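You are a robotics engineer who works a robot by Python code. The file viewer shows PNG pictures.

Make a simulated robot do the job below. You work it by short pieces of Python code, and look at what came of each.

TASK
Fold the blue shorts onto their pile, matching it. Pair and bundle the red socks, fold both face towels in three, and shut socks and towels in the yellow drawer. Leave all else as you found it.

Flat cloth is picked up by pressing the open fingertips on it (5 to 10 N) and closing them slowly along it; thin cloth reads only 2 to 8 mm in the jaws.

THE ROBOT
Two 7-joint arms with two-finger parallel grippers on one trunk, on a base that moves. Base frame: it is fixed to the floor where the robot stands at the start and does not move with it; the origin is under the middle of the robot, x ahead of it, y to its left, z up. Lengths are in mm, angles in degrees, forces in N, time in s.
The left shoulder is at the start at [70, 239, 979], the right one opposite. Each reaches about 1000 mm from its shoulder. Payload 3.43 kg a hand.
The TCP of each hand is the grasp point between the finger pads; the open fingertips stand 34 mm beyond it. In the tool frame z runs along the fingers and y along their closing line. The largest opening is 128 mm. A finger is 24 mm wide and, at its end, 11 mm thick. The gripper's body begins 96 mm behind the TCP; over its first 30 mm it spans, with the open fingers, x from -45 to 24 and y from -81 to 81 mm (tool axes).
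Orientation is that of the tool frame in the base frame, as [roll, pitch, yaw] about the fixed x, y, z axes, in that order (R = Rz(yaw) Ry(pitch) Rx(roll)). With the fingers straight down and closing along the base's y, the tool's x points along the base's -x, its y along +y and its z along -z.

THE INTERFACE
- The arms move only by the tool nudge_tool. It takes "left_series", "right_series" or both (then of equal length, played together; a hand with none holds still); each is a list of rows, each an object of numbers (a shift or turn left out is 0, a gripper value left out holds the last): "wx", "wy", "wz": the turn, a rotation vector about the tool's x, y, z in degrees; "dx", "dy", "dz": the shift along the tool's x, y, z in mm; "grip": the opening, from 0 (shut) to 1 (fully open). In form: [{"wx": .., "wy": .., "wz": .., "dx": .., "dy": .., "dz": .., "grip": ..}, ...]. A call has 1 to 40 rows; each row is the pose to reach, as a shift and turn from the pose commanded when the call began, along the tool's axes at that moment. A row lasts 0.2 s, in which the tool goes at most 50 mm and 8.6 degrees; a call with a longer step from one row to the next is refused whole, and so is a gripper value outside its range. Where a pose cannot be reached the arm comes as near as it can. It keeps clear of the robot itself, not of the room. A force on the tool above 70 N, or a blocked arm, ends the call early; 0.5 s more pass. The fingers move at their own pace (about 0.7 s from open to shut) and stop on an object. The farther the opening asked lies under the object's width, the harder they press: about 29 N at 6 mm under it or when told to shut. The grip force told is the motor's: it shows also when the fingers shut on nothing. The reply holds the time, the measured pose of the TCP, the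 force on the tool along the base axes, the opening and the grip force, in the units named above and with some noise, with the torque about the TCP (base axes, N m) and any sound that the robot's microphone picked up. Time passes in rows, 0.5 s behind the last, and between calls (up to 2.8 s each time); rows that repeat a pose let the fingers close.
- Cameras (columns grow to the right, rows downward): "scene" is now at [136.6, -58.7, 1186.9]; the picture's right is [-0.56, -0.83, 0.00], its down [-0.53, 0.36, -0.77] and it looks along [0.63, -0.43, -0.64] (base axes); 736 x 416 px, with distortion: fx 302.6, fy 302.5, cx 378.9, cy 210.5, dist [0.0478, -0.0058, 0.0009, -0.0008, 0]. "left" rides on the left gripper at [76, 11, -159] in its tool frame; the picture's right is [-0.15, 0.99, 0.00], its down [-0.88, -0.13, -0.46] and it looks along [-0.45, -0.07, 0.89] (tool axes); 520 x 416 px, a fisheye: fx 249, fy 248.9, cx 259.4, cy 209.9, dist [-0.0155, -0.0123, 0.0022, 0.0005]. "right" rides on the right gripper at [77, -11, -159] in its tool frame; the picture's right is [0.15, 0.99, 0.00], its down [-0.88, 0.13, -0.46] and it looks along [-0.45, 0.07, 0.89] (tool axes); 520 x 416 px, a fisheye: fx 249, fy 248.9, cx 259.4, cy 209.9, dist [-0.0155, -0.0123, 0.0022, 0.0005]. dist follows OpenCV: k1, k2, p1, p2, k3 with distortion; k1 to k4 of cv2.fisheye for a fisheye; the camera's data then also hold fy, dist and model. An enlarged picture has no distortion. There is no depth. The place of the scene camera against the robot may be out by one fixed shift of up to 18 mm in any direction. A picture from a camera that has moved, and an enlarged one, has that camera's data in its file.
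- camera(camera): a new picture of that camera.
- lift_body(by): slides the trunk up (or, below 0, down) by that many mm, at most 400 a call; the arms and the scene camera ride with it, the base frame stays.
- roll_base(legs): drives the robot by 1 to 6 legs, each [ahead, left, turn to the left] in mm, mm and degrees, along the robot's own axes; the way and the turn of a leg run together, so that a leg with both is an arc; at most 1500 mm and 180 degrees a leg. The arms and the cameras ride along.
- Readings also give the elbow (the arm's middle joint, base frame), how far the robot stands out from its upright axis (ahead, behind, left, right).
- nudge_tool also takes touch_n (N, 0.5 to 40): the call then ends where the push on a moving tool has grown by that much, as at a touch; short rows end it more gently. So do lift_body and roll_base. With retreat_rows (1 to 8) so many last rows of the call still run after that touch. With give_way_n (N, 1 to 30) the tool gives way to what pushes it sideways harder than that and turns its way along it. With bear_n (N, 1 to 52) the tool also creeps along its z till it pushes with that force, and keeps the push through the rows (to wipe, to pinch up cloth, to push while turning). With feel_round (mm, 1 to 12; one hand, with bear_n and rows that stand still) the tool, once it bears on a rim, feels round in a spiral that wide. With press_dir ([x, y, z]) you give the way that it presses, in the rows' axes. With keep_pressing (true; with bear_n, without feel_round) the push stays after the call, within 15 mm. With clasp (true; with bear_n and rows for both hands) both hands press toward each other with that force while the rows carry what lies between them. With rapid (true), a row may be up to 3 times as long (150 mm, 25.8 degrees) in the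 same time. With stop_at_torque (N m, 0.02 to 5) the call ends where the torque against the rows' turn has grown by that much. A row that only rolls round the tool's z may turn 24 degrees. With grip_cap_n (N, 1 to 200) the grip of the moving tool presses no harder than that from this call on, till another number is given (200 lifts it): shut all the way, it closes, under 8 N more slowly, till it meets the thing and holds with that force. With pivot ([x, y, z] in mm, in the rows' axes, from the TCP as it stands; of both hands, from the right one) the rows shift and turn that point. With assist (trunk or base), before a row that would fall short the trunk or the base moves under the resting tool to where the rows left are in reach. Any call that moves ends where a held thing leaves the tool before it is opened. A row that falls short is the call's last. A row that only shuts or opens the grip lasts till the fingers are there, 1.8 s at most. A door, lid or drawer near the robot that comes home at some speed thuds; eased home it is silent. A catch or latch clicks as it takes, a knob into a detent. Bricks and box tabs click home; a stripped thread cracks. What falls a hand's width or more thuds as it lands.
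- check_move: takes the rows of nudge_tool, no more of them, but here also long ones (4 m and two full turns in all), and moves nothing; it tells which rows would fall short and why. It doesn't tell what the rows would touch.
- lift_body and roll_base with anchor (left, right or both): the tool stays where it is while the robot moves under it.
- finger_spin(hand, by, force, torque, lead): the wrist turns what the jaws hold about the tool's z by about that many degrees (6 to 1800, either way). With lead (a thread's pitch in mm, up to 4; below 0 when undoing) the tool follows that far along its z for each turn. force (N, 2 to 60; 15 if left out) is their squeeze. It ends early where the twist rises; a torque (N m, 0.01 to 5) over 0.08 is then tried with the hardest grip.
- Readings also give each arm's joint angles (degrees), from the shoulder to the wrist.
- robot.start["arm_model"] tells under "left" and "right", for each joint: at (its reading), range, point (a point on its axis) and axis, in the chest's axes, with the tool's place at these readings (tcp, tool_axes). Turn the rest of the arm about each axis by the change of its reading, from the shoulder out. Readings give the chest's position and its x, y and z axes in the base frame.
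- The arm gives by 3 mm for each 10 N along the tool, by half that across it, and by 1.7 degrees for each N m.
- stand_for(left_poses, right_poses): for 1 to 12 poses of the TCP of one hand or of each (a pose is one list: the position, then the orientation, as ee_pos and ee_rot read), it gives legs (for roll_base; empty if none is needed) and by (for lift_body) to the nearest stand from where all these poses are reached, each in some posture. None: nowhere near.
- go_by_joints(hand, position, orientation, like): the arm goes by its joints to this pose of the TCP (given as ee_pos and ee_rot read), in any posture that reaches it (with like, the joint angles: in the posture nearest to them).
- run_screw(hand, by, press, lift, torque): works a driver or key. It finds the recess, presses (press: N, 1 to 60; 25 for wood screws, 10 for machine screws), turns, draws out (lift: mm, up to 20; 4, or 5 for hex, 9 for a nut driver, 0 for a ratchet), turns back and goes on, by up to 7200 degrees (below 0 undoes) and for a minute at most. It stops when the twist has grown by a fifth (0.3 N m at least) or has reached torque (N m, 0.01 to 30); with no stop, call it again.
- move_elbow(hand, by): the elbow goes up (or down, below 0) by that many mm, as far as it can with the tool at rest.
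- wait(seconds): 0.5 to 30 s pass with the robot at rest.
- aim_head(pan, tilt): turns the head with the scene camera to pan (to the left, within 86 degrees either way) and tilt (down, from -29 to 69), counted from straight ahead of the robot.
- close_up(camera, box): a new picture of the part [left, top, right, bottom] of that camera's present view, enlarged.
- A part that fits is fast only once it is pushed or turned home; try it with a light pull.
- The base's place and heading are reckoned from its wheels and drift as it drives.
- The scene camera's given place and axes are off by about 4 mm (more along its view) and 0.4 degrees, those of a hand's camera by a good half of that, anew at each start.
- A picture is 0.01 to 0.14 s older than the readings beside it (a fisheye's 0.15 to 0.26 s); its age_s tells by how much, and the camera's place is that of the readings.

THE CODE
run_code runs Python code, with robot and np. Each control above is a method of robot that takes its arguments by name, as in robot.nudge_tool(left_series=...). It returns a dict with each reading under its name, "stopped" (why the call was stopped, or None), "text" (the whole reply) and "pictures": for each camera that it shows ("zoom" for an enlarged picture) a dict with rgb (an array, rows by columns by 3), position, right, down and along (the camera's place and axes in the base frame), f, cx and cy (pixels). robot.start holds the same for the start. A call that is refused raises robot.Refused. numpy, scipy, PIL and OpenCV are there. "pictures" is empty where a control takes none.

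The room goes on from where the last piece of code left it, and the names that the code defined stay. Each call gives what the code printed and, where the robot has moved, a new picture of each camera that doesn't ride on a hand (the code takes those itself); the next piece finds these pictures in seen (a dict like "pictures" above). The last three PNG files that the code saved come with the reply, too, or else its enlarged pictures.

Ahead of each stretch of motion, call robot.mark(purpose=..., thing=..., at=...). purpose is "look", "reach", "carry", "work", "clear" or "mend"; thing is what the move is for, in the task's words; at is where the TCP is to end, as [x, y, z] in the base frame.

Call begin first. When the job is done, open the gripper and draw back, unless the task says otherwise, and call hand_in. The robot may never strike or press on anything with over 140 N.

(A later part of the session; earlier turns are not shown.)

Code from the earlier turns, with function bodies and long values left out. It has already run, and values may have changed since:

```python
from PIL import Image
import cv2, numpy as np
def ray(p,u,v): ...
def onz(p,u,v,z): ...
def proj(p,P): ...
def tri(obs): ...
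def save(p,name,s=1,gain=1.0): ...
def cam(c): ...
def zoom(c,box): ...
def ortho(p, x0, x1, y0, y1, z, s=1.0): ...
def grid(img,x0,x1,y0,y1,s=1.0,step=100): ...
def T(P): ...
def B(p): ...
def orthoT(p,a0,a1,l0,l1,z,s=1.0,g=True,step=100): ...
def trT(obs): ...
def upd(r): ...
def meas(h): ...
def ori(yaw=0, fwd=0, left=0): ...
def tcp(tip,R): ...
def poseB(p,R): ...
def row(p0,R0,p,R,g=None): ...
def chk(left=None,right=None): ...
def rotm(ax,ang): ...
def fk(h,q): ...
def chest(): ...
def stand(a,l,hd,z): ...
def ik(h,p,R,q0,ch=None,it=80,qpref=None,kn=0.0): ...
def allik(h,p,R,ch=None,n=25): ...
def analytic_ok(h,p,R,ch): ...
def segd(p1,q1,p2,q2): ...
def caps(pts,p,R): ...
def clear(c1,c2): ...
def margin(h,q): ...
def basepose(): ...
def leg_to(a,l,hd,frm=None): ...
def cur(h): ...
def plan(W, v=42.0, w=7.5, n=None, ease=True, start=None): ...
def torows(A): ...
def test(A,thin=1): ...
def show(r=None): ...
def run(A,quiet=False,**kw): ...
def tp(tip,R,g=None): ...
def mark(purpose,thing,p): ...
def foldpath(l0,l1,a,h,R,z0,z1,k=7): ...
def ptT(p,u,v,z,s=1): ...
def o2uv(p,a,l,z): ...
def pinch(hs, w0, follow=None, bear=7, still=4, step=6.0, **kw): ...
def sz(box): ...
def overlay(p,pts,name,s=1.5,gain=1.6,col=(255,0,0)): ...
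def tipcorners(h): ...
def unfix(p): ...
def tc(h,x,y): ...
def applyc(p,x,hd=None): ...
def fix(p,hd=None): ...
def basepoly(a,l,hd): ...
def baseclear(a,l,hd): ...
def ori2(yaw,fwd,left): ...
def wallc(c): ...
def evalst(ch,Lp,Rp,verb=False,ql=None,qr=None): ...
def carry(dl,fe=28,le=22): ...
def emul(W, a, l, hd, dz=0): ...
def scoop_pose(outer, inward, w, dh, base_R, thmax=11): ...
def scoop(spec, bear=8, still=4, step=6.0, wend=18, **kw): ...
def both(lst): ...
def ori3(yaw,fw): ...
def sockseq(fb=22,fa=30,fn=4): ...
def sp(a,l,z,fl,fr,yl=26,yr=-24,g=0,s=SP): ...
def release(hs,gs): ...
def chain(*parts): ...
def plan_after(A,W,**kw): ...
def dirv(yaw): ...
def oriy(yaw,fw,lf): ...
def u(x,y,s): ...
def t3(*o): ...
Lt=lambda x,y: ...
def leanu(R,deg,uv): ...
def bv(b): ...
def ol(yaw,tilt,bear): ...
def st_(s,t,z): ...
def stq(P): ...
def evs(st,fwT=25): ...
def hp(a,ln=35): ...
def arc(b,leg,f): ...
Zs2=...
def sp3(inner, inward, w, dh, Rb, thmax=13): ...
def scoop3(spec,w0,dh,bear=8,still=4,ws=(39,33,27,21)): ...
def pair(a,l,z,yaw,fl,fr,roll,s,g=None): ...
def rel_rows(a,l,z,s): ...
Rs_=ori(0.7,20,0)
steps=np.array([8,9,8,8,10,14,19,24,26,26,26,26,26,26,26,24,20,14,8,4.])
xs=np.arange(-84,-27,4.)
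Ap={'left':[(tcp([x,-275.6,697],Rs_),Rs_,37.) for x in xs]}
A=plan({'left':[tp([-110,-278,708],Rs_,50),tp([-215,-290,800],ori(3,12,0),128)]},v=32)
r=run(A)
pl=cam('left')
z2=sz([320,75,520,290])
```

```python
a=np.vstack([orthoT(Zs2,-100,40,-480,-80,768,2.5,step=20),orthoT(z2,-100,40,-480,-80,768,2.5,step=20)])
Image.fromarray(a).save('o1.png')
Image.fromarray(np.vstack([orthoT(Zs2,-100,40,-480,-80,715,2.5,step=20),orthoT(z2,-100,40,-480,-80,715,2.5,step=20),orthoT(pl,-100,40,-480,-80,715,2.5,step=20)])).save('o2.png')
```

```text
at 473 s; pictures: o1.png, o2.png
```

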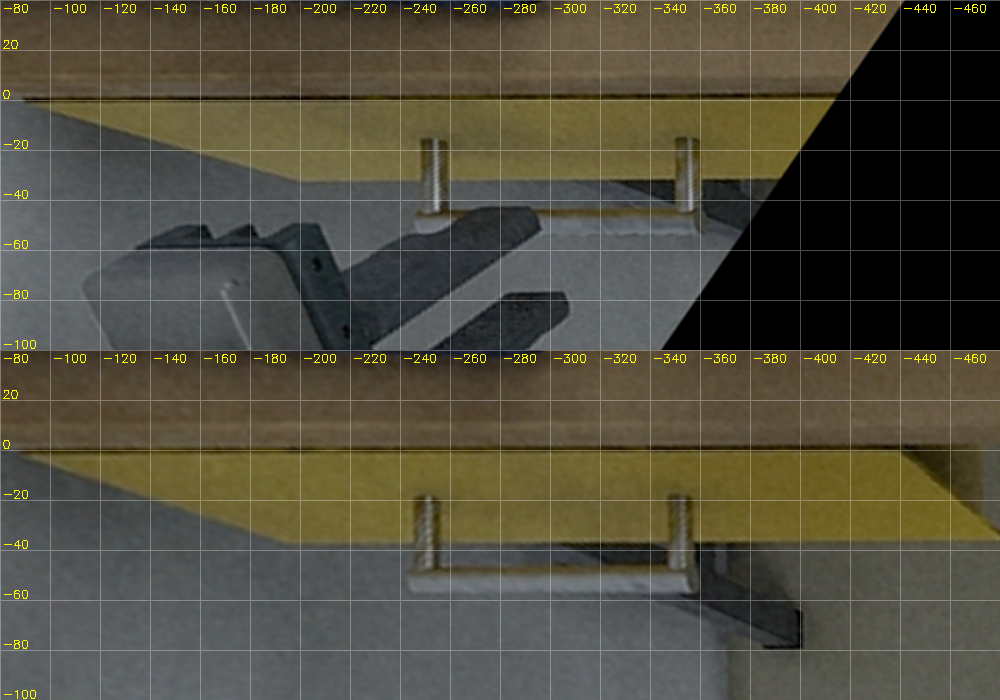

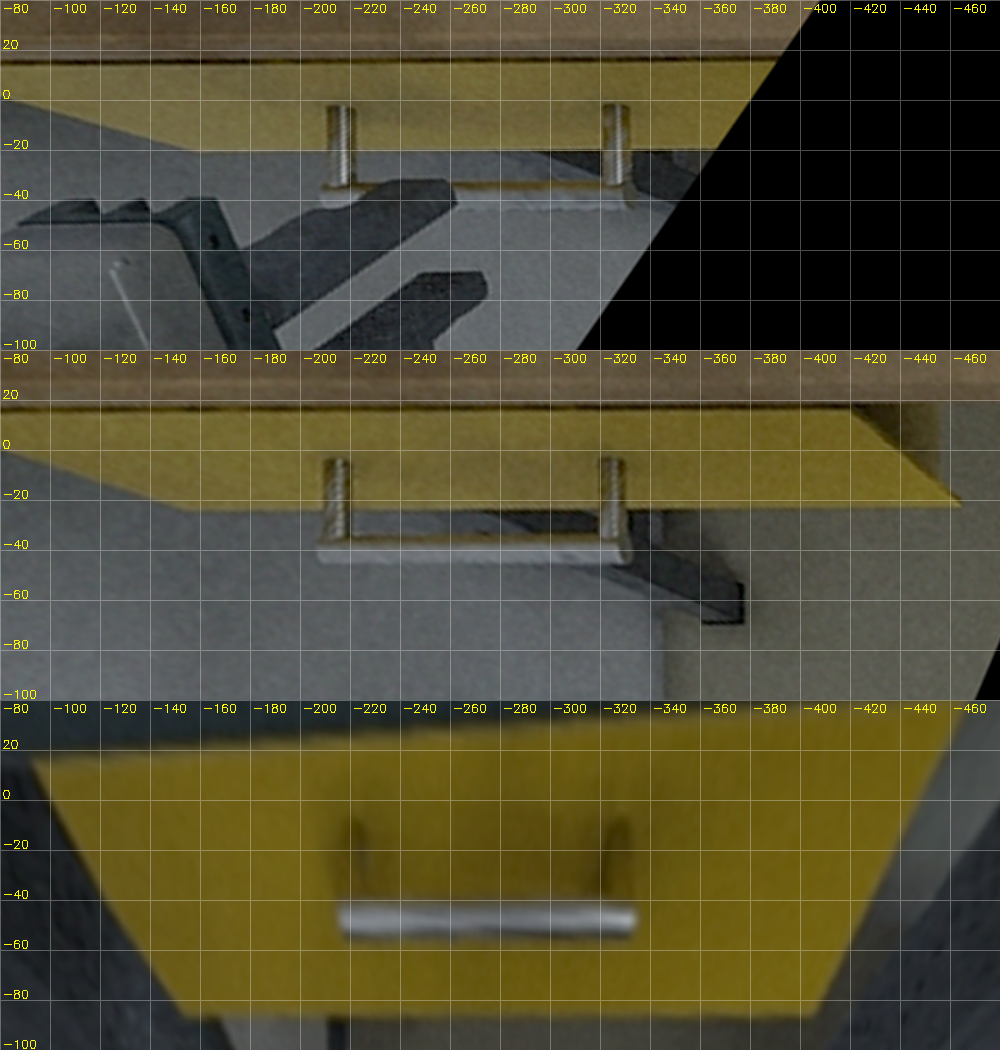

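Request:
hand_in()

```text
Handed in.
```

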